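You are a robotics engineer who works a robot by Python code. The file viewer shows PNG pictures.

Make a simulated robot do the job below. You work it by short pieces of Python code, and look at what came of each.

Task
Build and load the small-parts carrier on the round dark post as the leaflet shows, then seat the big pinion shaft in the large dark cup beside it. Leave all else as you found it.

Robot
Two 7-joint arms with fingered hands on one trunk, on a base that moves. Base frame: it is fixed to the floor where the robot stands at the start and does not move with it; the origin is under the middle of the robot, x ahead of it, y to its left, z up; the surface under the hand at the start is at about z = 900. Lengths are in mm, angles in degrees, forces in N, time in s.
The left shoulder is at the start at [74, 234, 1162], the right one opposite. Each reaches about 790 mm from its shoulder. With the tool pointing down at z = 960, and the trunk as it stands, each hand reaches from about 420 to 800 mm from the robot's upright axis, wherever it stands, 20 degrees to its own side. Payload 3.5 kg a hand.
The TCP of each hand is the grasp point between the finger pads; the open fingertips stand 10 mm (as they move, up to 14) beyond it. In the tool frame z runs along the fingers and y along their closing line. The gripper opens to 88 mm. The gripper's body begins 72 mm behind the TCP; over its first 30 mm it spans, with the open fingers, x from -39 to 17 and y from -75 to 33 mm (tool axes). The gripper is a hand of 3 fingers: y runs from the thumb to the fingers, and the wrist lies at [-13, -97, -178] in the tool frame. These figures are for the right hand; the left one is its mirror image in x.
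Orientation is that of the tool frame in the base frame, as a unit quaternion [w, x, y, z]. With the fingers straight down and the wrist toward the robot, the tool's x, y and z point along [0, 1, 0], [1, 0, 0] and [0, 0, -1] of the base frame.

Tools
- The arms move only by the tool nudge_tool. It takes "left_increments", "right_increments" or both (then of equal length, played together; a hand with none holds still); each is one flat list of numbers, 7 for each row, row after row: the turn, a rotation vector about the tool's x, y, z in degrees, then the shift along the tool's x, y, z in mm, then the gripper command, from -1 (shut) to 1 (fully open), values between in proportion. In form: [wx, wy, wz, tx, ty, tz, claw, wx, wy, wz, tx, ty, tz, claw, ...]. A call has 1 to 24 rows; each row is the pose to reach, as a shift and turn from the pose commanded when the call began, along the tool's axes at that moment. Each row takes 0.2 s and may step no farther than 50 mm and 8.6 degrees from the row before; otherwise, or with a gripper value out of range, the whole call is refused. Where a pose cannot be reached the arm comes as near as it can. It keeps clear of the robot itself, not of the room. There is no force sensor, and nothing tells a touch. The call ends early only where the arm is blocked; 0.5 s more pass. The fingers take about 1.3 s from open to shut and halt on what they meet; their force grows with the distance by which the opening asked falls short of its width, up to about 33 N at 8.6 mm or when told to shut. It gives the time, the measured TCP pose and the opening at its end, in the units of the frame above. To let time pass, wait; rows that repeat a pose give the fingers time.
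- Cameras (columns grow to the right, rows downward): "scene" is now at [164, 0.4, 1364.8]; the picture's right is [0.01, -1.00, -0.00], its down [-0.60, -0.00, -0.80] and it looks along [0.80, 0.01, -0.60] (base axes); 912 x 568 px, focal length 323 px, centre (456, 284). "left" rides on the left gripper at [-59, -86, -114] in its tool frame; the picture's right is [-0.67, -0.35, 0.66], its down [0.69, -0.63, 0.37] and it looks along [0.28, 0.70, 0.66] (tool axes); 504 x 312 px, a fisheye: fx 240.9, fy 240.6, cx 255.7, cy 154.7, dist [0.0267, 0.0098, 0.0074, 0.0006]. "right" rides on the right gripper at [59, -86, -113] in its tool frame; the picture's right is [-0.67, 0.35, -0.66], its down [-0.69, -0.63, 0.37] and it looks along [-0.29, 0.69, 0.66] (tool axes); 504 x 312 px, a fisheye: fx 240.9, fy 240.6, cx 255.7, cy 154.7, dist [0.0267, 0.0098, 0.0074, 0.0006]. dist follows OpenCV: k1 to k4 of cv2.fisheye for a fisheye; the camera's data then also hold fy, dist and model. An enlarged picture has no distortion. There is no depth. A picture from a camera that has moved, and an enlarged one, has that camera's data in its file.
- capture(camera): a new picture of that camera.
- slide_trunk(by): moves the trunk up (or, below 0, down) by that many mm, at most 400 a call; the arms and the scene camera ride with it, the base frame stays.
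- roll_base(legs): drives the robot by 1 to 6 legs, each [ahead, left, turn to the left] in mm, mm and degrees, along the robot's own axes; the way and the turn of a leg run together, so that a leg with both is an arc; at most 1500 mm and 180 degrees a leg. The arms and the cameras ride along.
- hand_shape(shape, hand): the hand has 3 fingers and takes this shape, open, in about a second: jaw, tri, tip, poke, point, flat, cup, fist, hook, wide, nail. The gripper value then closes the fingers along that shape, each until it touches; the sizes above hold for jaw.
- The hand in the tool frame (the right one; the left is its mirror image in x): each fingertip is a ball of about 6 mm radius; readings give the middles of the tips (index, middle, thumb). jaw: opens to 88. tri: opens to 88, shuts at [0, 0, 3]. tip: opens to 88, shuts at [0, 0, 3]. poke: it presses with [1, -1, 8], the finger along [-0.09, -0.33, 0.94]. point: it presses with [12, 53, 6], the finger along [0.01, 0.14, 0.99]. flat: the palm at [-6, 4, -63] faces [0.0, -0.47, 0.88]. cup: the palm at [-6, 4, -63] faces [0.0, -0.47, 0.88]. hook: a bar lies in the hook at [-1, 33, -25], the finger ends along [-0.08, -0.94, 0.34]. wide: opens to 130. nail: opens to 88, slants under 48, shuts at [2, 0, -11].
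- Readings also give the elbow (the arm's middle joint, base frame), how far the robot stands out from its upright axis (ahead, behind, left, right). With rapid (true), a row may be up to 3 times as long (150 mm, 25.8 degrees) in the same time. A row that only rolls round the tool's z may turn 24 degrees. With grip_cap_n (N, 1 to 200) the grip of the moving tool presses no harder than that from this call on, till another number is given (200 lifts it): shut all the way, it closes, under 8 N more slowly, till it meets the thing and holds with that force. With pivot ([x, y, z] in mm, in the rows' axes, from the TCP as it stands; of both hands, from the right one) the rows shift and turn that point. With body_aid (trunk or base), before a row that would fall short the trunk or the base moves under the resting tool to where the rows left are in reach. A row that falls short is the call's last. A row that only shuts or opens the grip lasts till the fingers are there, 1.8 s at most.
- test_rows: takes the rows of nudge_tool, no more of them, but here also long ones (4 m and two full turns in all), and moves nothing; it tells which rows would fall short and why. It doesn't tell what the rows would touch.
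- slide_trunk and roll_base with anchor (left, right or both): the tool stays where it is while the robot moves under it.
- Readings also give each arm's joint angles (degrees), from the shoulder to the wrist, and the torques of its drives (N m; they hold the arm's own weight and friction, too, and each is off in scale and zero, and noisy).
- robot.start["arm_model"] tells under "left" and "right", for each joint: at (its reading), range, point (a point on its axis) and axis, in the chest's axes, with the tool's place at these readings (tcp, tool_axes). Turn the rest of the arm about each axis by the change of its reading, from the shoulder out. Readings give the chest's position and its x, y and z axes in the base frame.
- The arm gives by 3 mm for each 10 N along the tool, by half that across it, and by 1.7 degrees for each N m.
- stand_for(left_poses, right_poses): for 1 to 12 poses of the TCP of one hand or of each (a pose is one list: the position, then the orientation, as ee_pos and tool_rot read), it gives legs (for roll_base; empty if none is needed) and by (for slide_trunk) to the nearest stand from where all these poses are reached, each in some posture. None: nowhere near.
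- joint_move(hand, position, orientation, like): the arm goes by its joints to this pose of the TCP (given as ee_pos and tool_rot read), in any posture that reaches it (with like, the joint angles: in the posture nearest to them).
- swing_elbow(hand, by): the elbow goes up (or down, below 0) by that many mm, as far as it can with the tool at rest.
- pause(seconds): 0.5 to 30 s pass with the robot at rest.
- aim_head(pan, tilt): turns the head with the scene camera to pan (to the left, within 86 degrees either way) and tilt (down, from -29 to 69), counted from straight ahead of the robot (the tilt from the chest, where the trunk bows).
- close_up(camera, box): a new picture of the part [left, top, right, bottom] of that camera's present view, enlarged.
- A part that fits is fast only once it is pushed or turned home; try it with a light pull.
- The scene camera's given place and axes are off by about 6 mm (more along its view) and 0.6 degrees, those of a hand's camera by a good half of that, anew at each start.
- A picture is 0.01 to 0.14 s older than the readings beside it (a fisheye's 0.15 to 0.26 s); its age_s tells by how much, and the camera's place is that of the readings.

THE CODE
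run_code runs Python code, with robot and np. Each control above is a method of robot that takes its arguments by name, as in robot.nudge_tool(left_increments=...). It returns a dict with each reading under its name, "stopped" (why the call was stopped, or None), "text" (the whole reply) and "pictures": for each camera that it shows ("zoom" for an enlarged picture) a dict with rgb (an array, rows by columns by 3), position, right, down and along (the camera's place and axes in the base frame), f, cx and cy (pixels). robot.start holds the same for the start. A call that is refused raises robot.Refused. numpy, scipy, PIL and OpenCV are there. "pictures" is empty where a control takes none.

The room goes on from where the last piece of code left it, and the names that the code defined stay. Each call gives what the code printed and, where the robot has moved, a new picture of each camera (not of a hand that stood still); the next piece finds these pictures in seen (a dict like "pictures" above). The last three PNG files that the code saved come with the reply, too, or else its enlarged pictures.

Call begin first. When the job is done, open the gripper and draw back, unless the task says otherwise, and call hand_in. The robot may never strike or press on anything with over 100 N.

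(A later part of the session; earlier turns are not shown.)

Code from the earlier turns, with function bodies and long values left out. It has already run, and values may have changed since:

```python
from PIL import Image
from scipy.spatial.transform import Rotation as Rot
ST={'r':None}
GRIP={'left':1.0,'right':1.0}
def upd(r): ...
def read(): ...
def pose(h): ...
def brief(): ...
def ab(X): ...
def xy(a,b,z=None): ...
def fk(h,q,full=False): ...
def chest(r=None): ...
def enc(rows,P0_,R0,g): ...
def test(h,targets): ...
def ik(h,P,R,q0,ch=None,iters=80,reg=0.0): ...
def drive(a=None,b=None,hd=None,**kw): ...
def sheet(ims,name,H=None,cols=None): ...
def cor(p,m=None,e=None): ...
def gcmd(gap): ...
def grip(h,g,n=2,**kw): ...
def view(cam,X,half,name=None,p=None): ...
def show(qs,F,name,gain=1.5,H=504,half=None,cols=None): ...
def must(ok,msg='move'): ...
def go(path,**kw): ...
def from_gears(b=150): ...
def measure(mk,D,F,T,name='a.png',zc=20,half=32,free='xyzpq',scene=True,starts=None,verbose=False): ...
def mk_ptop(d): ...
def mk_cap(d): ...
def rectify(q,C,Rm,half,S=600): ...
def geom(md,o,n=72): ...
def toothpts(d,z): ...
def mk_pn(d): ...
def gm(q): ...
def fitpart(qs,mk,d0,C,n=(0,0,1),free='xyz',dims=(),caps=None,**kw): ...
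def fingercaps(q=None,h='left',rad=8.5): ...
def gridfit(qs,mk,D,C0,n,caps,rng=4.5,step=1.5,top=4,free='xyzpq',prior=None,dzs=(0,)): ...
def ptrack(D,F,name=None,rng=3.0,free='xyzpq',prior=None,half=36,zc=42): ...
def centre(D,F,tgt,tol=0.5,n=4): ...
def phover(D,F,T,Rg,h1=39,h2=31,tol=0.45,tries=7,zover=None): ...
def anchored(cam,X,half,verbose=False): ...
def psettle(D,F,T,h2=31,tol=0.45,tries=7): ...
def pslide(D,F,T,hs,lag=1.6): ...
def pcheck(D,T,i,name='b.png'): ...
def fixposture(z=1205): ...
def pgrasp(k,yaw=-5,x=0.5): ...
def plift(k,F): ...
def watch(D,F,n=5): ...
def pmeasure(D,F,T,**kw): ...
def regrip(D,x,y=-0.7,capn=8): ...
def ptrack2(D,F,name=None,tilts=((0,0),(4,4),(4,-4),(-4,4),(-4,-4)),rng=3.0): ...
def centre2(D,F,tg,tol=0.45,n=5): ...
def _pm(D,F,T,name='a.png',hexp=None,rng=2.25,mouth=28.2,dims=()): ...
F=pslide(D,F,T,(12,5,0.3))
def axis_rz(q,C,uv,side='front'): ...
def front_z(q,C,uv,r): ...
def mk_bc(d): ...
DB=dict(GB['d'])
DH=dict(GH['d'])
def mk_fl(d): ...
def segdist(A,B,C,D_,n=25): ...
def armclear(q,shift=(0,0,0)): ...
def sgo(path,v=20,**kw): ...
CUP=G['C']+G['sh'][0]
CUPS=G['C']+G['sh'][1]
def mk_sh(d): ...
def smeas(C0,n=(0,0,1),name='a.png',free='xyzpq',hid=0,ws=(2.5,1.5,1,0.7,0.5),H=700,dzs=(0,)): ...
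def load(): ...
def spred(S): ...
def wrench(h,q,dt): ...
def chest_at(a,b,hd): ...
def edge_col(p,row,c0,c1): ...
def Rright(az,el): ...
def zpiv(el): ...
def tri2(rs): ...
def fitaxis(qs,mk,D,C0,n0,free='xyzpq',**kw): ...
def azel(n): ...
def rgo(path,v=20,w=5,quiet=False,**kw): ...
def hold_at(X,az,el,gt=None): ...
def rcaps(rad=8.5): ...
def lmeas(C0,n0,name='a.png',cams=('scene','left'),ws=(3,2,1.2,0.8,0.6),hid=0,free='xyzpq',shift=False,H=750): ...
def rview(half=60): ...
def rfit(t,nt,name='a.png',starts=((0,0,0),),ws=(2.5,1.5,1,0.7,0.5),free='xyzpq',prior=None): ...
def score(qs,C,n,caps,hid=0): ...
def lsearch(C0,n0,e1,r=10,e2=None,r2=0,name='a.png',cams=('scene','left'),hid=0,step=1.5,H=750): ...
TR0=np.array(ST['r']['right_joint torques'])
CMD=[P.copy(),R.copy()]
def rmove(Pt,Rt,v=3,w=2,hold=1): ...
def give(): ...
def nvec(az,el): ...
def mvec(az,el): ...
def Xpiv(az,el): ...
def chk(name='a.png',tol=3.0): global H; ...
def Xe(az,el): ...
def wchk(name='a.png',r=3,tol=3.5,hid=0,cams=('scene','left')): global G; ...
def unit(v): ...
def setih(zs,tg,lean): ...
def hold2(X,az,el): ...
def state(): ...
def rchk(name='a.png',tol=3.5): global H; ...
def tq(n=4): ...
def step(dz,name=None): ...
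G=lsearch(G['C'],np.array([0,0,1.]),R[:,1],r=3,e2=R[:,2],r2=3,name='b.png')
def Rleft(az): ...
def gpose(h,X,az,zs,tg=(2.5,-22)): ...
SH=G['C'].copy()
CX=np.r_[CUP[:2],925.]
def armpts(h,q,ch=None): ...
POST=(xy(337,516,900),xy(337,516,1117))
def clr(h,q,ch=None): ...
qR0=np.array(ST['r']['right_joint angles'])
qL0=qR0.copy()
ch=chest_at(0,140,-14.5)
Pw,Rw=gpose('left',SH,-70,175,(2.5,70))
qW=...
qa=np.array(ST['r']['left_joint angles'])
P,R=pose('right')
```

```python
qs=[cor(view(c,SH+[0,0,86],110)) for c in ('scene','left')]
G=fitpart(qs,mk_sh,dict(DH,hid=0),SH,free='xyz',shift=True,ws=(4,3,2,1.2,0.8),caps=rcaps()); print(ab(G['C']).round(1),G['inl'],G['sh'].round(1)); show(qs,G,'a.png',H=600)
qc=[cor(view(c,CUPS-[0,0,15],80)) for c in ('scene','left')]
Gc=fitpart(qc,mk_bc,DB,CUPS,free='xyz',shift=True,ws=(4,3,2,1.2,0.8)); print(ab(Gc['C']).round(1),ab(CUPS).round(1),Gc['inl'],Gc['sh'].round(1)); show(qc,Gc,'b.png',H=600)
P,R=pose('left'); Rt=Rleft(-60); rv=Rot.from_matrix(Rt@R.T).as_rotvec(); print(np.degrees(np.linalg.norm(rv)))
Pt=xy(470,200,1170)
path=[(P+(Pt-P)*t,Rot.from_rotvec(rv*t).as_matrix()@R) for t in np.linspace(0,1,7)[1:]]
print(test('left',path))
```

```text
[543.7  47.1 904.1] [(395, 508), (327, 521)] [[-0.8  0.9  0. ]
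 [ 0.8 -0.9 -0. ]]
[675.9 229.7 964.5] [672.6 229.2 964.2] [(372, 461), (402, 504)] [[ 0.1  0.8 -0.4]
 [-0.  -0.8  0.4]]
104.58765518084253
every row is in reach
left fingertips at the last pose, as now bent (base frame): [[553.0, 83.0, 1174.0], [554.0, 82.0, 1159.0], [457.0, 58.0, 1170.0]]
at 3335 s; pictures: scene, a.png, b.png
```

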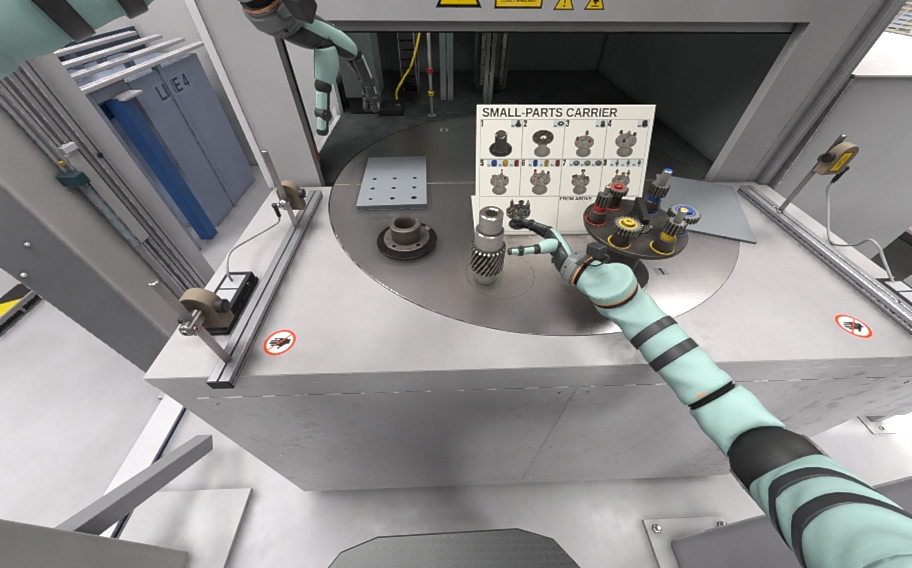

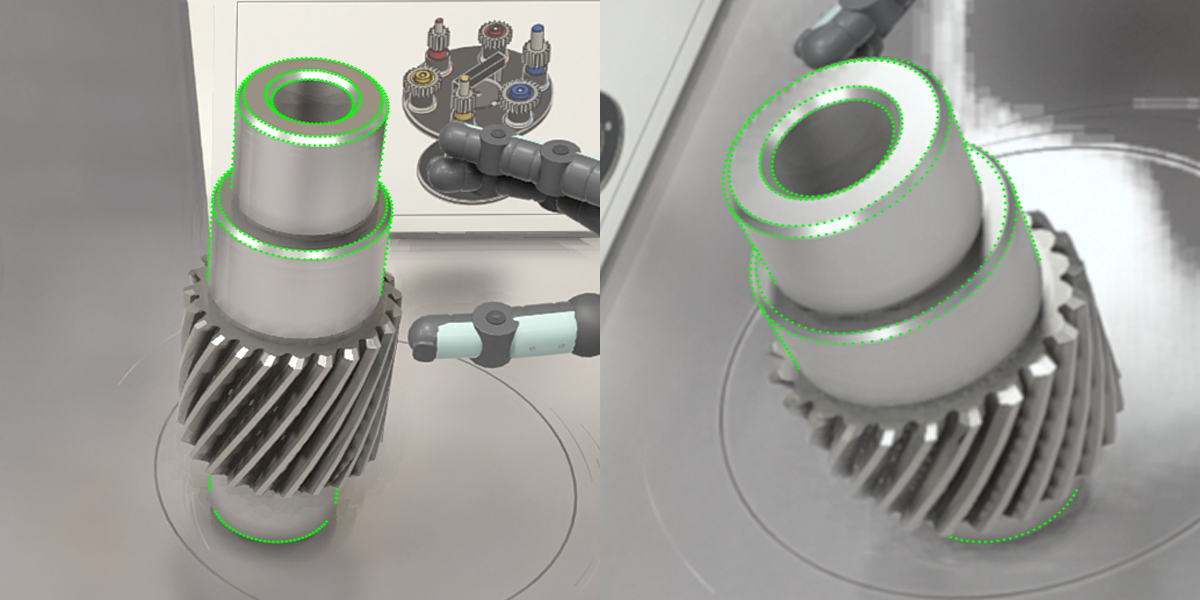

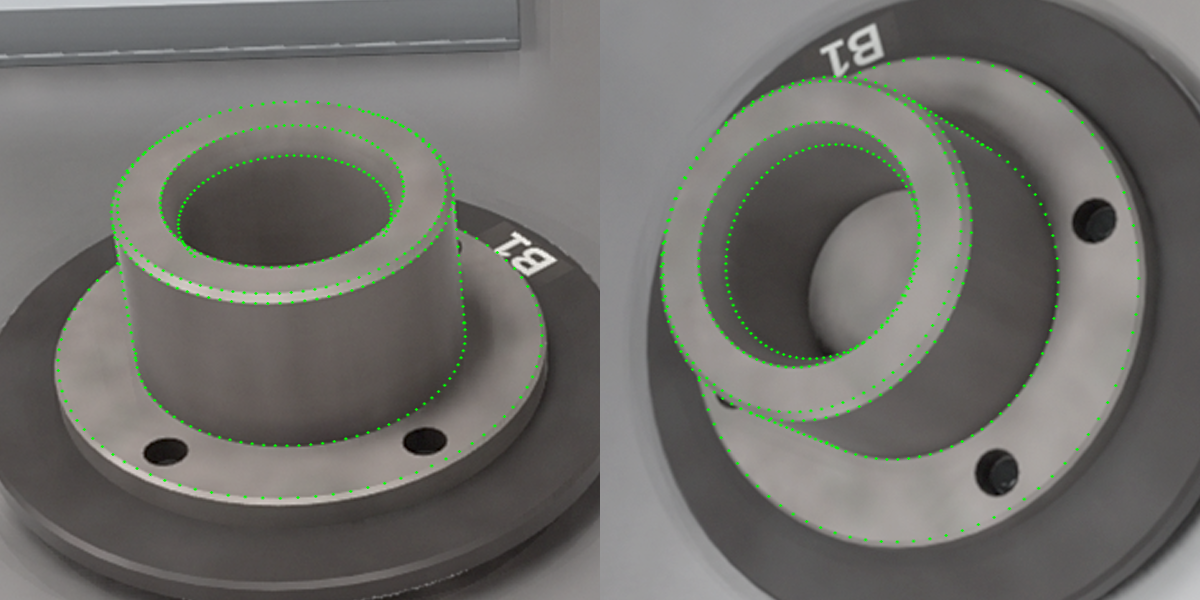

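```python
SH=G['C'].copy(); CUP2=Gc['C'].copy()
def lgo(path,v=20,w=5,mn=105):
    if isinstance(path,tuple): path=[path]
    for tg in path:
        go(tg,v=v,w=w); q=ST['r']['left_joint angles']; W=armpts('left',q); c=clr('left',q); print(ab(pose('left')[0]).round(),q,'elbow',ab(W[3]).round(),'post',c); must(c>mn,'near the post'); must(W[3][2]>985 or ab(W[3])[0]<235,'elbow low')
lgo(path)
```

```text
[ 489.  249. 1247.] [102.4, 59.7, -69.0, 85.0, 114.7, -71.0, 54.5] elbow [ 198.  534. 1328.] post 248
[ 484.  242. 1229.] [95.0, 65.2, -67.4, 95.8, 102.6, -54.0, 68.9] elbow [ 183.  565. 1303.] post 224
[ 483.  229. 1216.] [87.8, 67.6, -65.8, 104.0, 82.4, -40.7, 91.5] elbow [ 175.  583. 1278.] post 196
[ 477.  220. 1203.] [74.3, 65.6, -57.1, 111.4, 53.3, -39.5, 124.6] elbow [ 172.  592. 1230.] post 159
[ 474.  211. 1184.] [57.1, 55.2, -43.7, 115.7, 31.3, -47.2, 146.1] elbow [ 170.  577. 1142.] post 125
[ 471.  199. 1170.] [40.8, 33.8, -29.2, 117.1, 15.8, -54.4, 148.9] elbow [ 147.  511. 1025.] post 157
at 3348 s; pictures: scene, left
```

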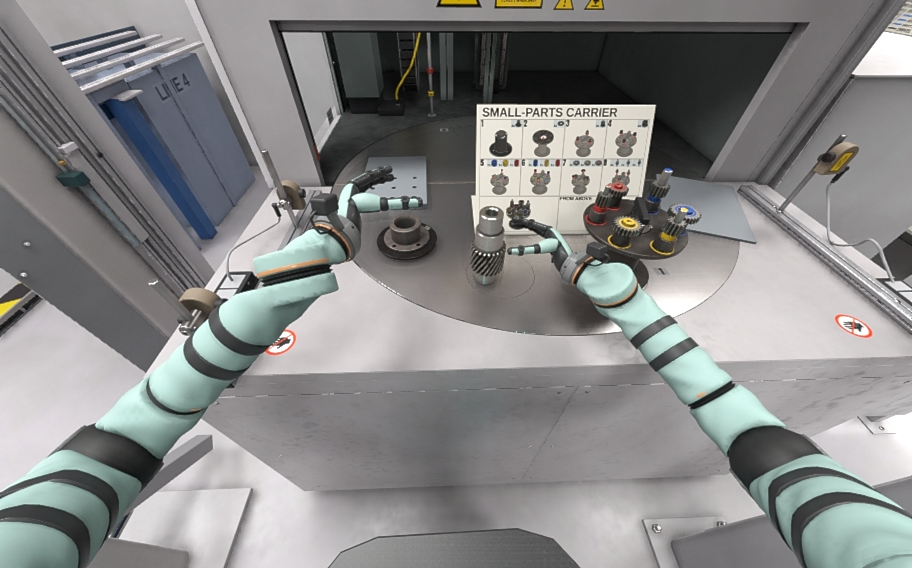

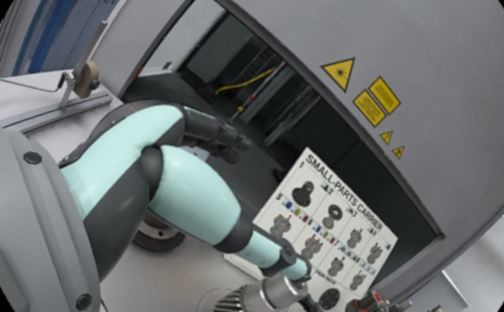

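```python
upd(robot.swing_elbow(hand='left',by=-45)); q=ST['r']['left_joint angles']; print(q,ab(armpts('left',q)[3]).round(),clr('left',q))
lgo([gpose('left',SH,-65,220,(2.5,110)),gpose('left',SH,-70,175,(2.5,75))])
```

```text
[34.5, 18.5, -17.1, 116.5, 22.8, -55.5, 125.7] [126. 448. 977.] 188
[ 496.  147. 1124.] [36.1, 14.3, -22.4, 103.8, 17.2, -41.8, 120.7] elbow [131. 423. 976.] post 201
[ 515.  117. 1079.] [38.9, 14.7, -27.5, 90.7, 17.4, -25.9, 115.2] elbow [143. 420. 984.] post 194
at 3355 s; pictures: scene, left
```

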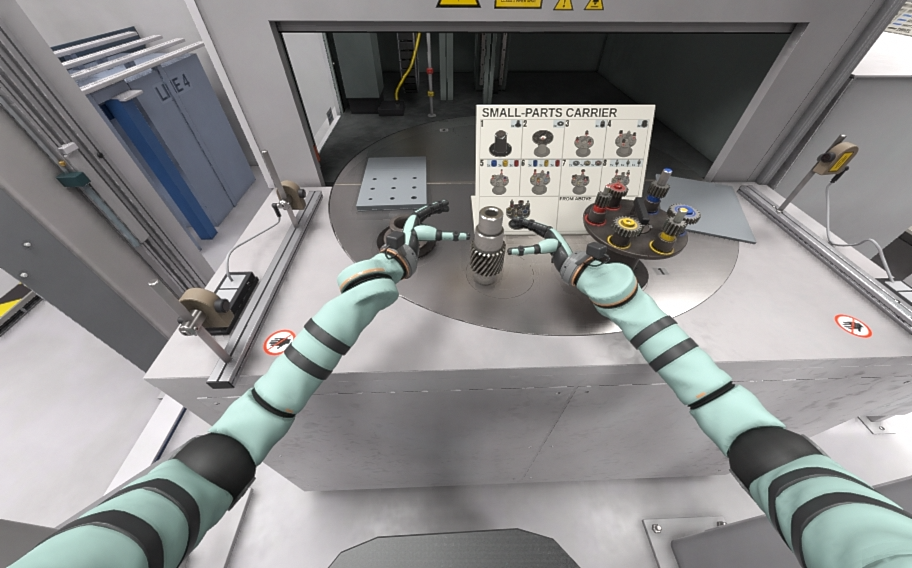

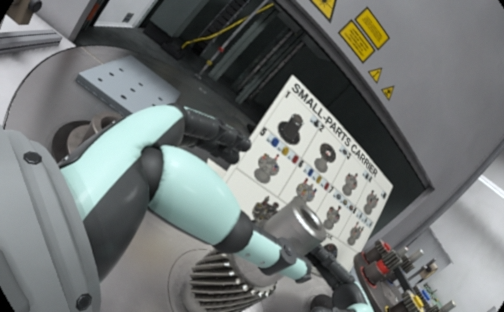

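```python
drive(5,135,anchor='both')
for h in ('left','right'):
    q=ST['r'][h+'_joint angles']; print(h,ab(pose(h)[0]).round(1),q,ab(armpts(h,q)[3]).round(),clr(h,q))
print(ST['r']['stands out'])
CX=np.r_[CUP2[:2],925.]
for h,az,zs in (('right',75,117),('left',-75,155)):
    print(test(h,[gpose(h,X,az,zs) for X in (SH,SH+[0,0,72],(SH+CX)/2*[1,1,0]+[0,0,976],CX+[0,0,51],CX)]))
```

```text
drive [] now a,b [  8.02 128.87] -14.7 t 3360.6
left [ 518.3  116.9 1077.7] [23.3, 14.8, -28.1, 114.5, 14.2, -37.7, 117.6] [170. 423. 941.] 180
right [ 528.     2.3 1033.5] [16.3, 38.3, -20.1, 108.8, -119.8, 16.2, -114.4] [ 139. -284.  980.] 87
[577.0, 245.0, 360.0, 490.0]
right hand would fall short: row 4, 5 (row 4: the arm would meet the other arm; short by 55.0 mm and 0.0 degrees; the last pose is in reach with the trunk moved by -100.0 mm; with body_aid the robot looks for a place from which the rows are in reach)
right fingertips at the last pose, as now bent (base frame): [[767.0, 44.0, 1048.0], [767.0, 44.0, 1034.0], [679.0, 93.0, 1042.0]]
every row is in reach
left fingertips at the last pose, as now bent (base frame): [[758.0, 23.0, 1087.0], [759.0, 22.0, 1072.0], [659.0, 24.0, 1082.0]]
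at 3362 s; pictures: scene
```

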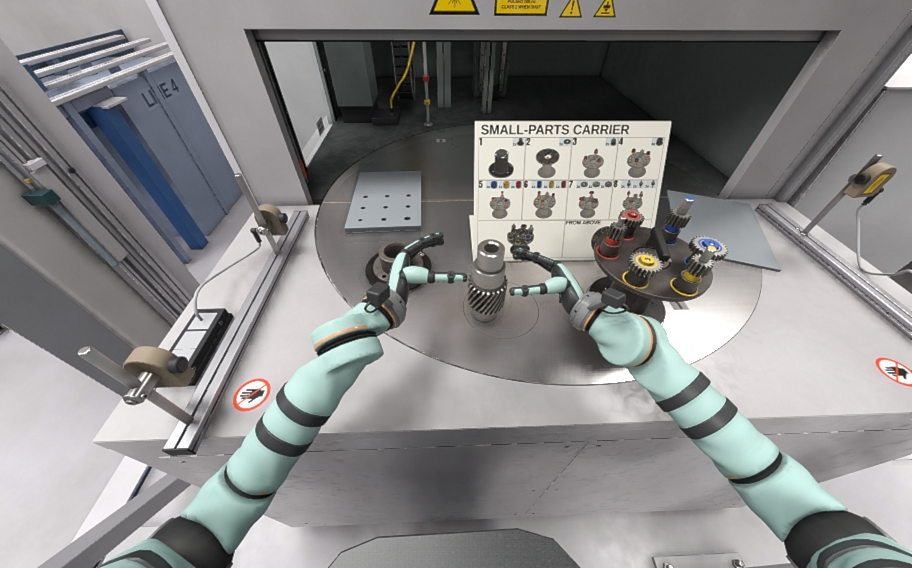

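```python
def test2(TL,TR):
    PL,RL=pose('left'); PR,RR=pose('right')
    return robot.test_rows(left_increments=enc(TL,PL,RL,GRIP['left']),right_increments=enc(TR,PR,RR,GRIP['right']))['text']
WAY=(SH,SH+[0,0,72],(SH+CX)/2*[1,1,0]+[0,0,976],CX+[0,0,51],CX)
print(test2([gpose('left',X,-75,155) for X in WAY],[gpose('right',X,75,117) for X in WAY]))
LW=pose('left')
lgo([gpose('left',SH+[0,0,72],-75,155,(2.5,60))]+[gpose('left',X,-75,155) for X in WAY[2:]],mn=100)
```

```text
every row is in reach
left fingertips at the last pose, as now bent (base frame): [[758.0, 23.0, 1087.0], [759.0, 22.0, 1072.0], [659.0, 24.0, 1082.0]]
right fingertips at the last pose, as now bent (base frame): [[767.0, 44.0, 1048.0], [767.0, 44.0, 1034.0], [679.0, 93.0, 1042.0]]
[ 526.  104. 1132.] [32.8, 17.9, -27.2, 115.1, 25.8, -44.6, 119.3] elbow [218. 431. 969.] post 145
[ 611.  117. 1132.] [44.7, 23.1, -28.7, 95.8, 33.0, -31.1, 114.6] elbow [ 270.  444. 1017.] post 99
Traceback (most recent call last):
  File "code247", line 7, in <module>
    lgo([gpose('left',SH+[0,0,72],-75,155,(2.5,60))]+[gpose('left',X,-75,155) for X in WAY[2:]],mn=100)
    ~~~^^^^^^^^^^^^^^^^^^^^^^^^^^^^^^^^^^^^^^^^^^^^^^^^^^^^^^^^^^^^^^^^^^^^^^^^^^^^^^^^^^^^^^^^^^^^^^^^
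  File "code244", line 5, in lgo
    go(tg,v=v,w=w); q=ST['r']['left_joint angles']; W=armpts('left',q); c=clr('left',q); print(ab(pose('left')[0]).round(),q,'elbow',ab(W[3]).round(),'post',c); must(c>mn,'near the post'); must(W[3][2]>985 or ab(W[3])[0]<235,'elbow low')
                                                                                                                                                                 ~~~~^^^^^^^^^^^^^^^^^^^^^^
  File "code72", line 7, in must
    if not ok: raise Halt(msg)
               ^^^^^^^^^^^^^^^
Halt: near the post
at 3368 s; pictures: scene, left
```

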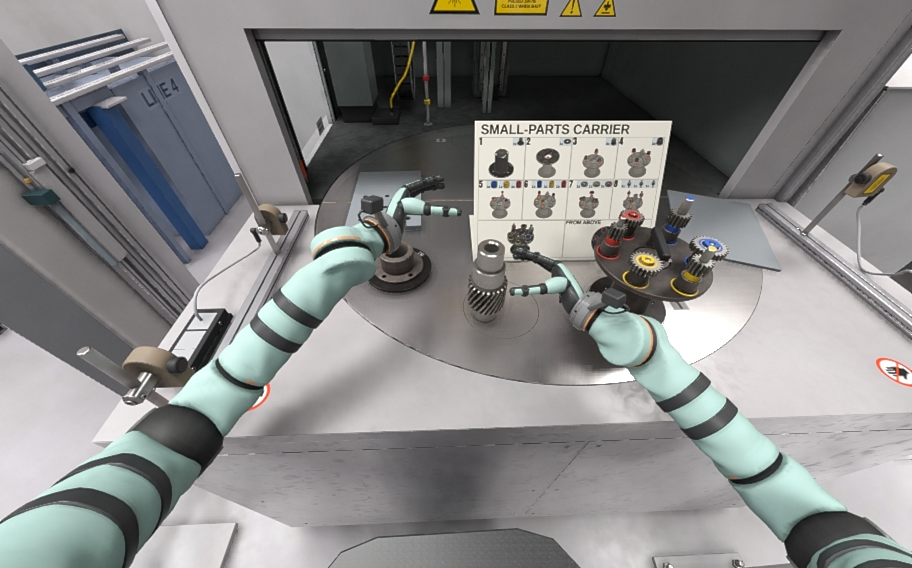

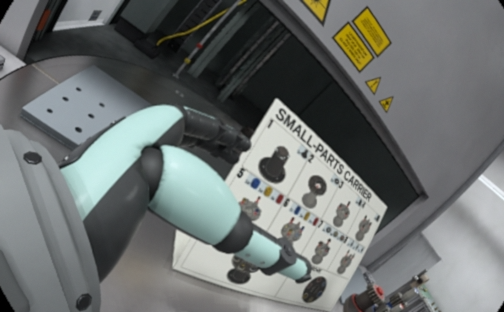

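```python
upd(robot.swing_elbow(hand='left',by=-40)); q=ST['r']['left_joint angles']; print(q,ab(armpts('left',q)[3]).round(),clr('left',q))
def lgo(path,v=20,w=5,mn=105):
    if isinstance(path,tuple): path=[path]
    for tg in path:
        go(tg,v=v,w=w); q=ST['r']['left_joint angles']; W=armpts('left',q); c=clr('left',q); print(ab(pose('left')[0]).round(),q,'elbow',ab(W[3]).round(),'post',c); must(c>mn,'near the post')
        must(segdist(W[3],W[5],xy(316,-300,903),xy(316,600,903),n=90)>72,'elbow low')
lgo([gpose('left',X,-75,155) for X in ((WAY[2]+WAY[3])/2,WAY[3],WAY[4])],mn=105)
```

```text
[39.0, 7.1, -12.3, 95.3, 46.5, -42.1, 87.2] [244. 375. 981.] 168
[ 644.  162. 1132.] [42.8, 17.5, -14.8, 88.7, 56.2, -34.3, 83.5] elbow [ 263.  424. 1006.] post 115
STOPPED: stopped in row 3 (left hand): the arm was blocked; the commanded pose is now the measured one
!! ['stopped in row 3 (left hand): the arm was blocked; the commanded pose is now the measured one']
Traceback (most recent call last):
  File "code248", line 7, in <module>
    lgo([gpose('left',X,-75,155) for X in ((WAY[2]+WAY[3])/2,WAY[3],WAY[4])],mn=105)
    ~~~^^^^^^^^^^^^^^^^^^^^^^^^^^^^^^^^^^^^^^^^^^^^^^^^^^^^^^^^^^^^^^^^^^^^^^^^^^^^^
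  File "code248", line 5, in lgo
    go(tg,v=v,w=w); q=ST['r']['left_joint angles']; W=armpts('left',q); c=clr('left',q); print(ab(pose('left')[0]).round(),q,'elbow',ab(W[3]).round(),'post',c); must(c>mn,'near the post')
    ~~^^^^^^^^^^^^
  File "code72", line 13, in go
    must(reach(path),'out of reach'); must(move('left',path,**kw))
                                      ~~~~^^^^^^^^^^^^^^^^^^^^^^^^
  File "code72", line 7, in must
    if not ok: raise Halt(msg)
               ^^^^^^^^^^^^^^^
Halt: move
at 3374 s; pictures: scene, left
```

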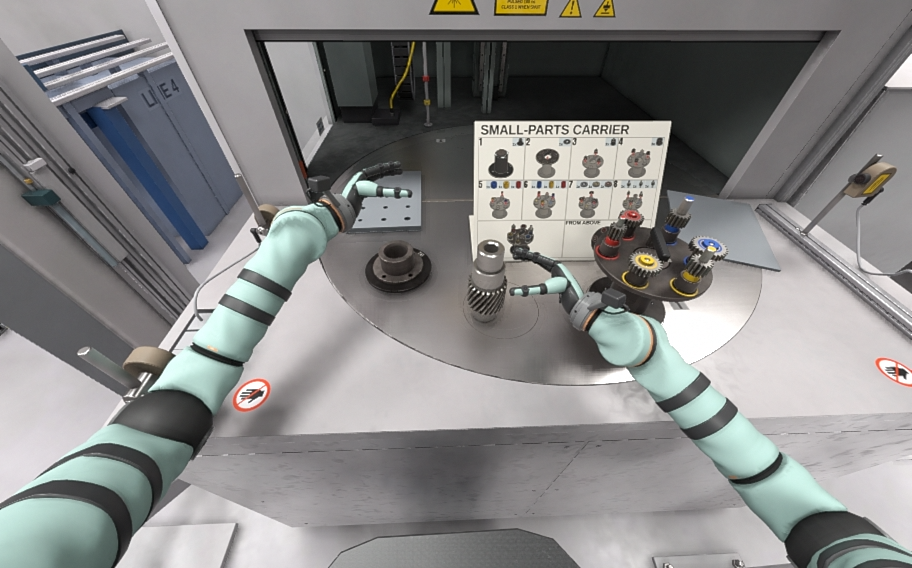

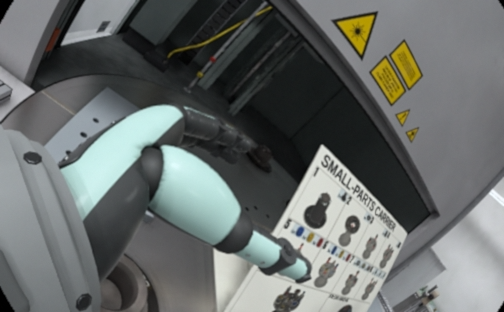

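```python
r=ST['r']; print(r['text'][:900]); q=r['left_joint angles']; print(q,ab(armpts('left',q)[3]).round(),clr('left',q),r['left_joint torques'])
print(np.array(read()['left_joint torques']))
lgo([gpose('left',WAY[2],-75,155)],v=8,mn=80); print(ST['r']['left_joint torques'])
z=view('scene',xy(345,490,1030),130); sheet([z],'a.png',H=800)
```

```text
t: 3374.1
left_ee_pos: [702.0, 16.2, 1130.7]
left_tool_rot: [-0.501, -0.498, -0.497, 0.503]
left_finger_gap: 85.2
left_shape: jaw
left_fingertips: [[-5.0, 48.4, 2.6], [10.5, 49.4, 3.2], [-0.4, -49.9, 1.3]]
left_joint angles: [46.8, 25.0, -18.3, 80.2, 73.2, -27.7, 71.2]
left_joint torques: [14.61, 3.7, 3.06, 3.24, 0.07, 0.33, 0.03]
left_elbow: [387.3, 363.1, 1030.1]
right_ee_pos: [510.4, -135.0, 1034.0]
right_tool_rot: [-0.371, 0.609, 0.343, 0.612]
right_finger_gap: 80.9
right_shape: jaw
right_fingertips: [[5.2, 50.2, 2.4], [-8.7, 50.2, 2.5], [-0.6, -49.6, 0.8]]
right_joint angles: [16.2, 38.3, -20.1, 108.8, -119.8, 16.2, -114.4]
right_joint torques: [10.22, 6.74, 1.71, 4.44, 0.08, -0.15, 0.05]
right_elbow: [61.1, -308.4, 978.6]
left joints allow a turn about the tool's z of: [0.0, -110.0]
trunk travel left (down, up): [-289.0, 165.0]
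robot x, y, heading: [41.0, 122.4, -14.7]
stands out: 
[46.8, 25.0, -18.3, 80.2, 73.2, -27.7, 71.2] [ 278.  454. 1032.] 81 [14.61, 3.7, 3.06, 3.24, 0.07, 0.33, 0.03]
[14.8   4.16  2.98  3.24  0.11  0.36  0.  ]
[ 611.  118. 1130.] [39.8, 11.7, -17.0, 95.0, 43.8, -37.2, 92.9] elbow [249. 396. 987.] post 148
[11.79, 0.99, 1.99, 3.22, 0.09, 0.43, -0.03]
at 3382 s; pictures: scene, left, a.png
```

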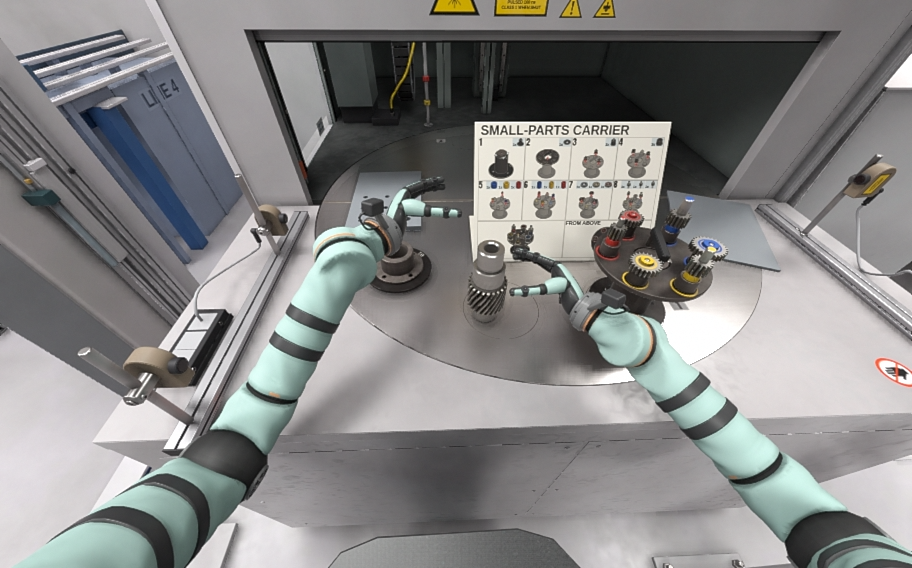

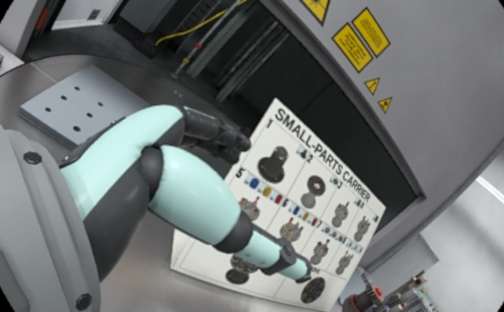

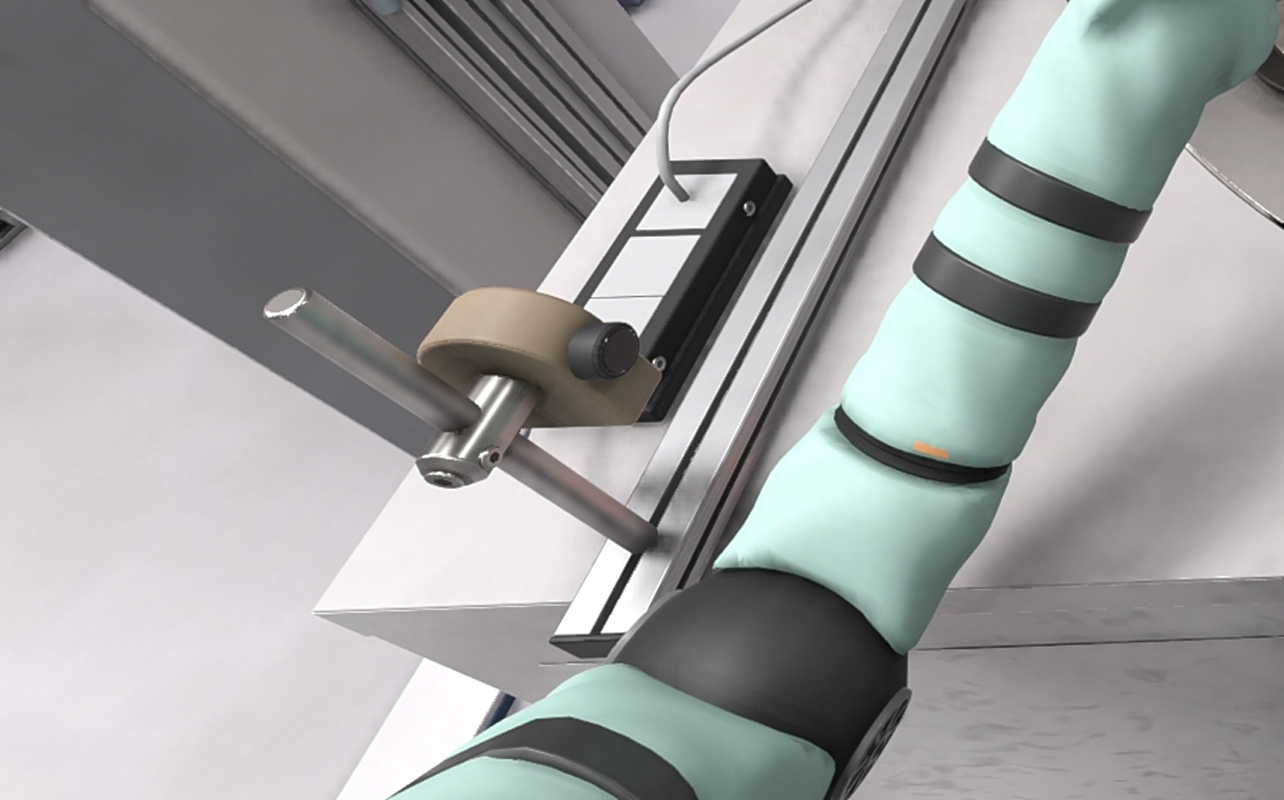

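```python
lgo([gpose('left',SH+[0,0,72],-57,155,(2.5,75)),gpose('left',SH+[0,0,20],-57,155,(2.5,75))],v=12,w=4,mn=120)
drive(-3,55,hd=-5,anchor='both')
for h in ('left','right'):
    q=ST['r'][h+'_joint angles']; W=armpts(h,q); print(h,ab(pose(h)[0]).round(1),q,'sh',ab(W[1]).round(),'elb',ab(W[3]).round(),clr(h,q))
print(test2([gpose('left',X,-57,155) for X in WAY],[gpose('right',X,78,117) for X in WAY]))
```

```text
[ 500.  107. 1131.] [22.1, -0.2, -28.5, 123.1, -1.2, -60.0, 125.5] elbow [158. 345. 933.] post 247
[ 501.  109. 1078.] [19.0, 7.2, -34.0, 118.6, -12.2, -50.0, 136.8] elbow [144. 384. 926.] post 231
drive [] now a,b [ 2.3  54.76] -5.1 t 3392.8
left [ 500.7  109.2 1079.7] [25.8, 14.7, -34.3, 114.7, -0.3, -43.2, 134.8] sh [  -3.  299. 1213.] elb [120. 370. 946.] 251
right [ 528.9    2.7 1033.6] [9.1, 25.1, -10.3, 114.5, -144.4, 26.5, -108.3] sh [  76. -175. 1212.] elb [ 152. -284.  940.] 86
every row is in reach
left fingertips at the last pose, as now bent (base frame): [[765.0, 38.0, 1085.0], [766.0, 37.0, 1070.0], [670.0, 8.0, 1080.0]]
right fingertips at the last pose, as now bent (base frame): [[767.0, 46.0, 1047.0], [767.0, 47.0, 1033.0], [677.0, 91.0, 1042.0]]
at 3393 s; pictures: scene, left
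```

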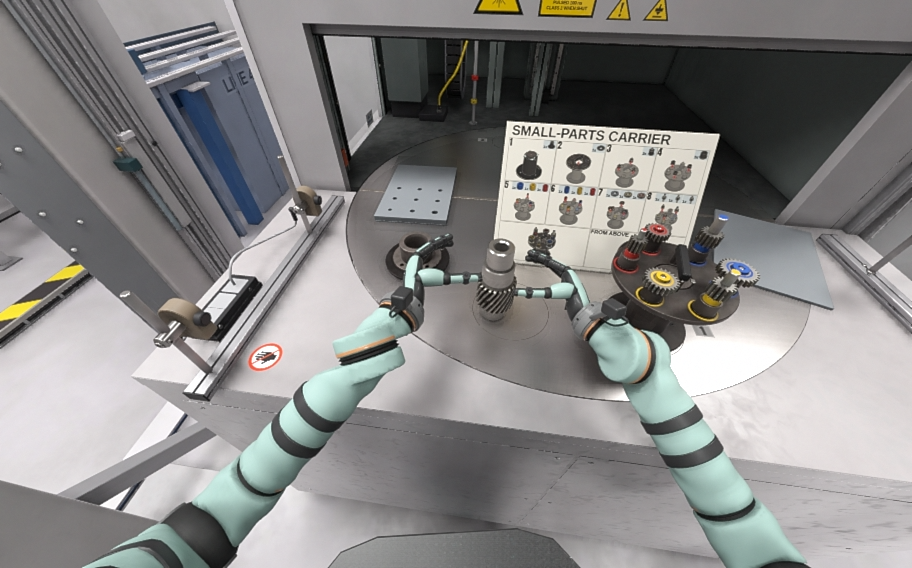

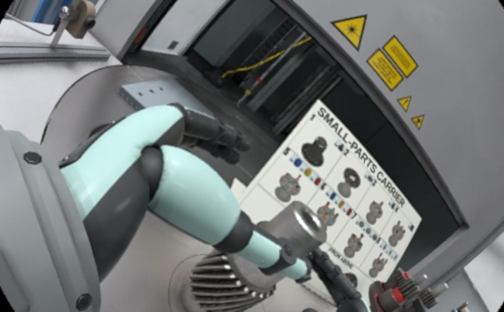

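```python
AZL,AZR=-57,78
Xm=(SH+CX)/2*[1,1,0]+[0,0,976]; Xh=CX+[0,0,51]
lgo([gpose('left',SH+[0,0,72],AZL,155,(2.5,75)),gpose('left',Xm,AZL,155)],v=12,mn=150)
lgo([gpose('left',Xm+(Xh-Xm)*t,AZL,155) for t in (.2,.4,.6,.8,1)]+[gpose('left',CX+[0,0,25],AZL,155),gpose('left',CX,AZL,155)],v=8,mn=125)
```

```text
[ 501.  108. 1130.] [31.5, 15.1, -32.5, 119.3, 8.0, -54.0, 136.0] elbow [148. 373. 962.] post 234
[ 622.  120. 1132.] [47.8, 15.3, -30.2, 90.6, 10.6, -36.3, 132.7] elbow [ 221.  367. 1017.] post 188
[ 633.  135. 1132.] [48.8, 17.7, -30.2, 88.5, 12.6, -33.4, 131.6] elbow [ 224.  379. 1024.] post 177
[ 644.  155. 1130.] [50.3, 20.7, -30.8, 85.7, 15.4, -30.1, 130.2] elbow [ 227.  392. 1034.] post 162
[ 660.  174. 1131.] [52.4, 22.5, -31.2, 81.3, 17.4, -26.2, 128.9] elbow [ 234.  400. 1046.] post 151
[ 672.  191. 1131.] [54.7, 25.2, -33.2, 77.5, 20.4, -22.0, 127.5] elbow [ 239.  410. 1060.] post 138
[ 686.  210. 1131.] [57.4, 27.9, -35.8, 72.8, 23.5, -17.0, 126.1] elbow [ 244.  420. 1076.] post 125
Traceback (most recent call last):
  File "code251", line 4, in <module>
    lgo([gpose('left',Xm+(Xh-Xm)*t,AZL,155) for t in (.2,.4,.6,.8,1)]+[gpose('left',CX+[0,0,25],AZL,155),gpose('left',CX,AZL,155)],v=8,mn=125)
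    ~~~^^^^^^^^^^^^^^^^^^^^^^^^^^^^^^^^^^^^^^^^^^^^^^^^^^^^^^^^^^^^^^^^^^^^^^^^^^^^^^^^^^^^^^^^^^^^^^^^^^^^^^^^^^^^^^^^^^^^^^^^^^^^^^^^^^^^^^^
  File "code248", line 5, in lgo
    go(tg,v=v,w=w); q=ST['r']['left_joint angles']; W=armpts('left',q); c=clr('left',q); print(ab(pose('left')[0]).round(),q,'elbow',ab(W[3]).round(),'post',c); must(c>mn,'near the post')
                                                                                                                                                                 ~~~~^^^^^^^^^^^^^^^^^^^^^^
  File "code72", line 7, in must
    if not ok: raise Halt(msg)
               ^^^^^^^^^^^^^^^
Halt: near the post
at 3409 s; pictures: scene, left
```

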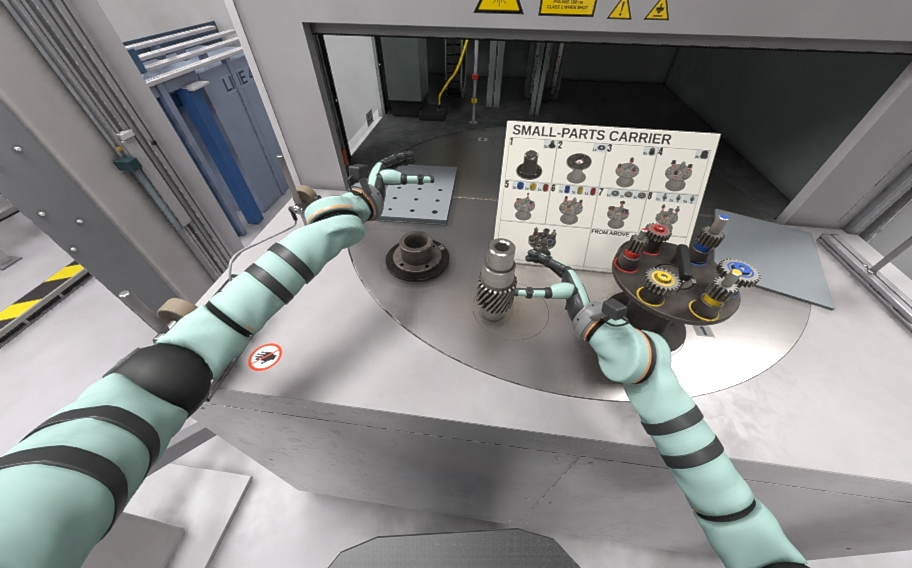

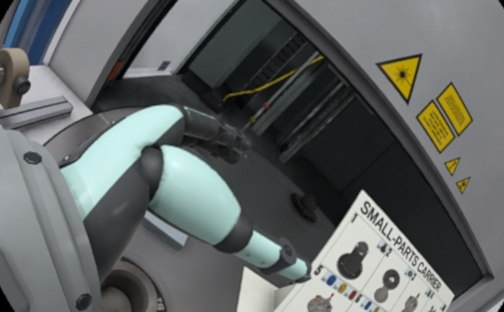

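```python
upd(robot.swing_elbow(hand='left',by=-40)); q=ST['r']['left_joint angles']; print(q,ab(armpts('left',q)[3]).round(),clr('left',q))
lgo([gpose('left',CX+[0,0,25],AZL,155),gpose('left',CX,AZL,155)],v=8,mn=125)
lgo([gpose('left',CX+[0,0,51],AZL,155),gpose('left',(Xm+Xh)/2,AZL,155),gpose('left',Xm,AZL,155),gpose('left',SH+[0,0,72],AZL,155,(2.5,75)),gpose('left',SH+[0,0,5],AZL,155,(2.5,75))],v=12,mn=125)
```

```text
[52.2, 17.2, -18.4, 72.2, 44.3, -24.1, 90.9] [ 238.  378. 1042.] 159
[ 687.  210. 1104.] [51.1, 17.5, -21.1, 69.4, 45.1, -18.2, 87.6] elbow [ 234.  380. 1037.] post 158
[ 685.  210. 1079.] [49.6, 16.8, -22.0, 67.8, 44.4, -15.3, 86.0] elbow [ 228.  377. 1029.] post 162
[ 687.  211. 1134.] [52.4, 16.5, -17.4, 72.0, 44.3, -24.8, 90.1] elbow [ 239.  376. 1042.] post 161
[ 652.  162. 1129.] [46.4, 8.7, -15.0, 82.8, 30.2, -32.5, 99.2] elbow [ 220.  341. 1009.] post 203
[ 620.  119. 1132.] [43.3, 6.0, -20.0, 90.9, 18.1, -37.8, 112.6] elbow [207. 326. 994.] post 227
[ 501.  111. 1131.] [29.5, 11.7, -29.4, 119.3, 10.8, -53.6, 128.9] elbow [142. 356. 952.] post 248
[ 502.  106. 1065.] [22.5, 11.3, -32.4, 112.8, 0.0, -39.1, 127.6] elbow [106. 352. 936.] post 267
at 3428 s; pictures: scene, left
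```

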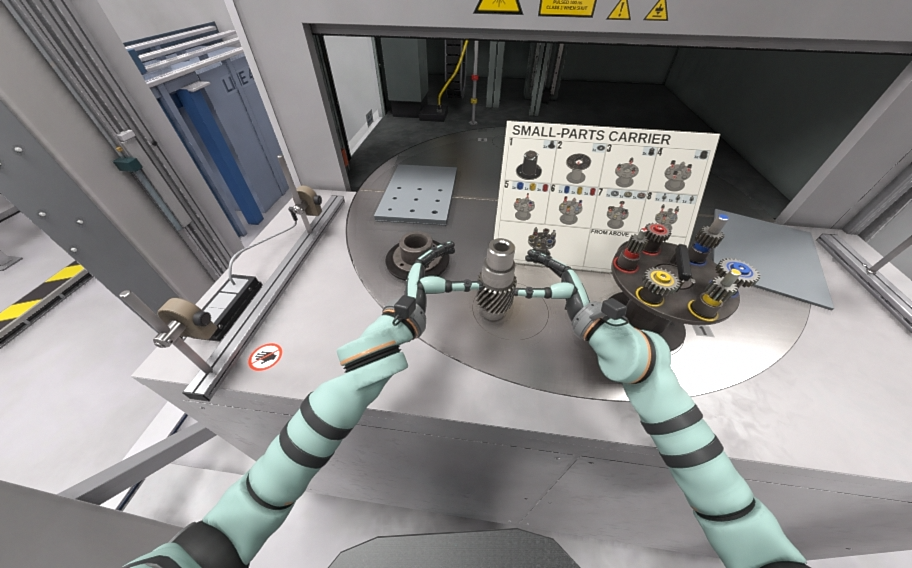

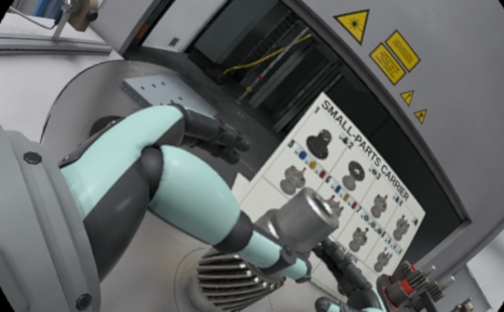

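```python
def hcaps(h,rad=8.5):
    r=ST['r']; P,R=pose(h); s=np.array([1 if h=='right' else -1,1,1]); W=lambda v:P+R@(np.array(v,float)*s); caps=[]
    for k_,t in enumerate(np.array(r[h+'_fingertips'])*s):
        mid=np.array([t[0],t[1]+np.sign(t[1])*8,-24.]); kn=np.array([5,-28,-60.]) if k_==2 else np.array([t[0]*1.4,30,-62.])
        caps+=[(W(t),W(mid),rad),(W(mid),W(kn),rad+(6 if k_==2 else 1))]
    caps+=[(W((0,22,-68)),W((-8,-50,-108)),24),(W((-8,-50,-110)),W((-13,-97,-178)),48),(W((59,-86,-113)),W((10,-70,-130)),22),(W((-13,-97,-178)),np.array(r[h+'_elbow']),50)]
    return caps
def inhand(h,C,n):
    P,R=pose(h); t=R.T@(C-P); nt=R.T@n; zs=-t[0]/nt[0]; return round(float(zs),1),(t+nt*zs)[1:].round(1),np.degrees(nt[1:]/abs(nt[0])).round(1)
def camfit(cam,C,n,free='xyzpq',name=None,starts=((0,0,0),),ws=(3,2,1.2,0.8,0.6),hid=None,half=None):
    if cam=='scene': q=cor(view('scene',C+n*86,110)); caps=hcaps('left')+hcaps('right'); hid=0 if hid is None else hid
    else:
        q=cor(view(cam,C+n*140,half or 62)); o='left' if cam=='right' else 'right'; caps=hcaps(cam)[:6]+hcaps(o); hid=99
    dz=140.
    def mk(d_):
        m=mk_sh(d_); return dict(solid=[(a,b,z0-dz,z1-dz) for a,b,z0,z1 in m['solid']],circ=[(r,z-dz) for r,z in m['circ']],sil=[(r,z0-dz,z1-dz) for r,z0,z1 in m['sil']])
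    out=[]
    for s in starts:
        try: out.append(fitaxis([q],mk,dict(DH,hid=hid),C+n*dz+np.array(s,float),n,free=free,ws=ws,caps=caps))
        except Exception as e: pass
    F=max(out,key=lambda F:F['inl'][0][0]); F['C']=F['C']-F['n']*dz; F['q']=q
    print(cam,ab(F['C']).round(1),'tilt',np.degrees(ab(F['n'])[:2]).round(2),F['inl'],'| R',*inhand('right',F['C'],F['n']),'| L',*inhand('left',F['C'],F['n']))
    return F
ST6=[(0,0,0)]+[tuple(s*2.5*np.eye(3)[i]) for i in range(3) for s in (1,-1)]
UP=np.array([0,0,1.])
def show3(Fs,name='a.png',H=600):
    ims=[]
    for F in Fs:
        show([F['q']],F,'_t.png',H=H); ims.append(np.array(Image.open('_t.png'))[...,:3])
    import os; os.remove('_t.png'); sheet(ims,name)
CMD[0],CMD[1]=pose('right')
rmove(*gpose('right',SH,AZR,119,(2.5,10)),v=4,w=1.5); print(ST['r']['right_joint angles'],ab(ST['r']['right_elbow']).round())
Fs=[camfit(c,SH,UP,free='xyz',starts=ST6) for c in ('scene','left','right')]; show3(Fs)
```

```text
[13.6, 23.3, -14.6, 109.0, -144.6, 23.6, -110.1] [ 174. -268.  938.]
scene [542.7  47.5 904.5] tilt [0. 0.] [(435, 522)] | R 119.3 [-0.4  9.8] [ 0.2 -0. ] | L 160.3 [ 1.6 71.5] [-0.1 -0.1]
left [544.8  47.  901.8] tilt [0. 0.] [(271, 325)] | R 122.0 [1.7 9.7] [ 0.2 -0. ] | L 163.1 [ 3.1 73. ] [-0.1 -0.1]
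right [544.4  47.  901.2] tilt [0. 0.] [(262, 376)] | R 122.6 [1.4 9.7] [ 0.2 -0. ] | L 163.7 [ 2.8 72.8] [-0.1 -0.1]
at 3439 s; pictures: scene, right, a.png
```

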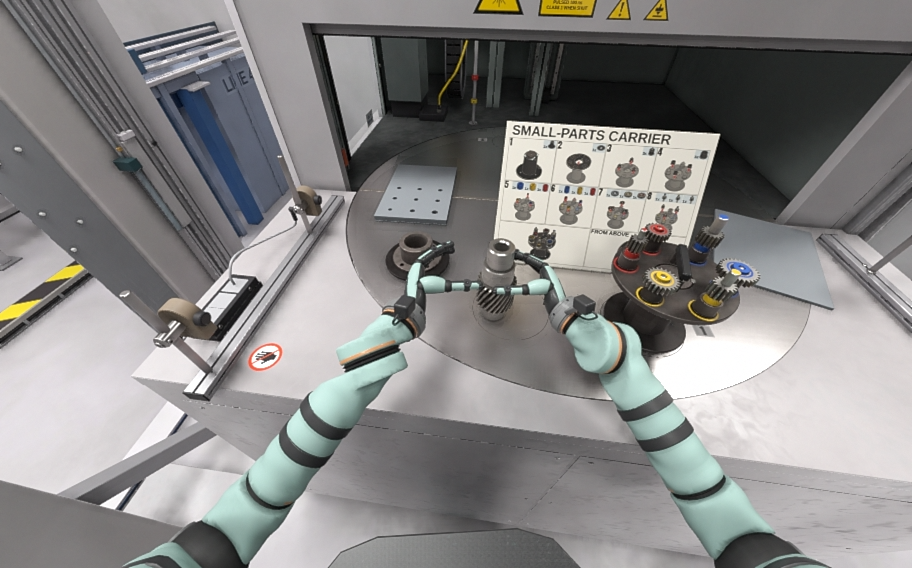

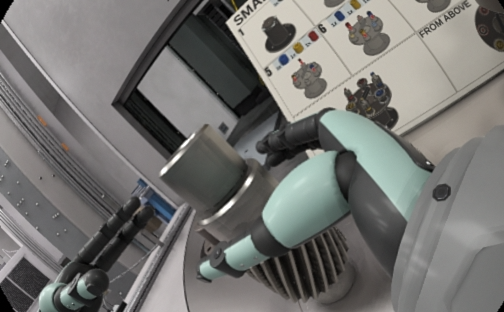

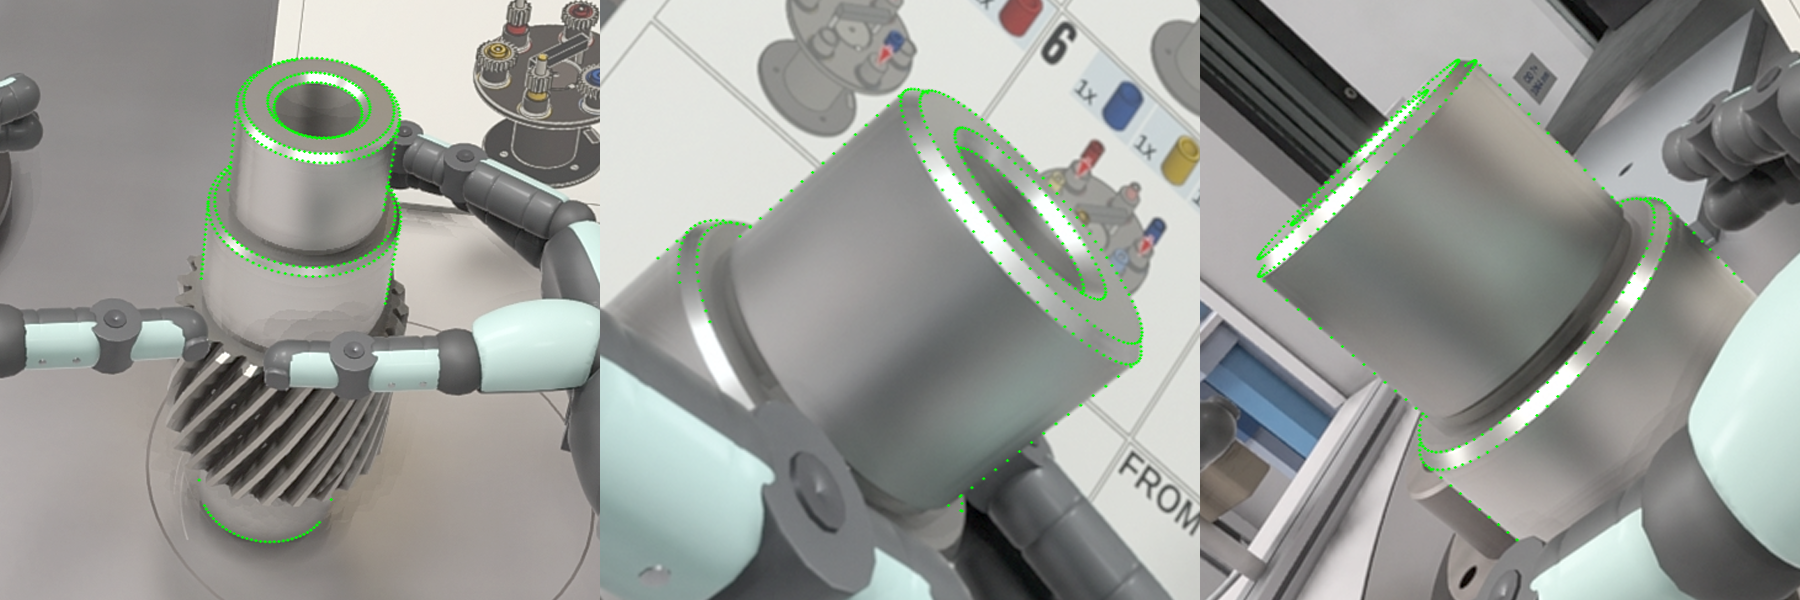

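```python
SHH=(Fs[1]['C']+Fs[2]['C'])/2
rmove(*gpose('right',SHH,AZR,118.5,(2.0,-12)),v=3,w=1.5)
rmove(*gpose('right',SHH,AZR,118.5,(2.0,-19.5)),v=1.5,w=1.5)
F=camfit('right',SHH,UP,starts=ST6); must(np.abs(F['n'][:2]).max()<0.025,'tilted')
TR0=tq(3); qR0=ST['r']['right_joint angles']
for g in (62,52): grip('right',gcmd(g),1); print(ST['r']['right_finger_gap'],ST['r']['right_fingertips'])
grip('right',-1,2,grip_cap_n=5); print(ST['r']['right_finger_gap'],ST['r']['right_fingertips'])
F=camfit('right',SHH,UP,starts=ST6)
grip('right',-1,4,grip_cap_n=200); read(); print(ST['r']['right_finger_gap'],ST['r']['right_fingertips'],wrench('right',qR0,tq(2)-TR0))
Fs=[camfit(c,SHH if c!='scene' else SH,UP,starts=ST6) for c in ('scene','left','right')]; show3(Fs)
```

```text
right [538.1  43.1 901.9] tilt [2.26 1.89] [(237, 373)] | R 119.9 [  1.2 -19.8] [1.5 2.1] | L 162.1 [ 3.9 72.3] [ 2.8 -0.5]
Traceback (most recent call last):
  File "code254", line 4, in <module>
    F=camfit('right',SHH,UP,starts=ST6); must(np.abs(F['n'][:2]).max()<0.025,'tilted')
                                         ~~~~^^^^^^^^^^^^^^^^^^^^^^^^^^^^^^^^^^^^^^^^^
  File "code72", line 7, in must
    if not ok: raise Halt(msg)
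               ^^^^^^^^^^^^^^^
Halt: tilted
at 3449 s; pictures: scene, right, 4336_zoom.png
```

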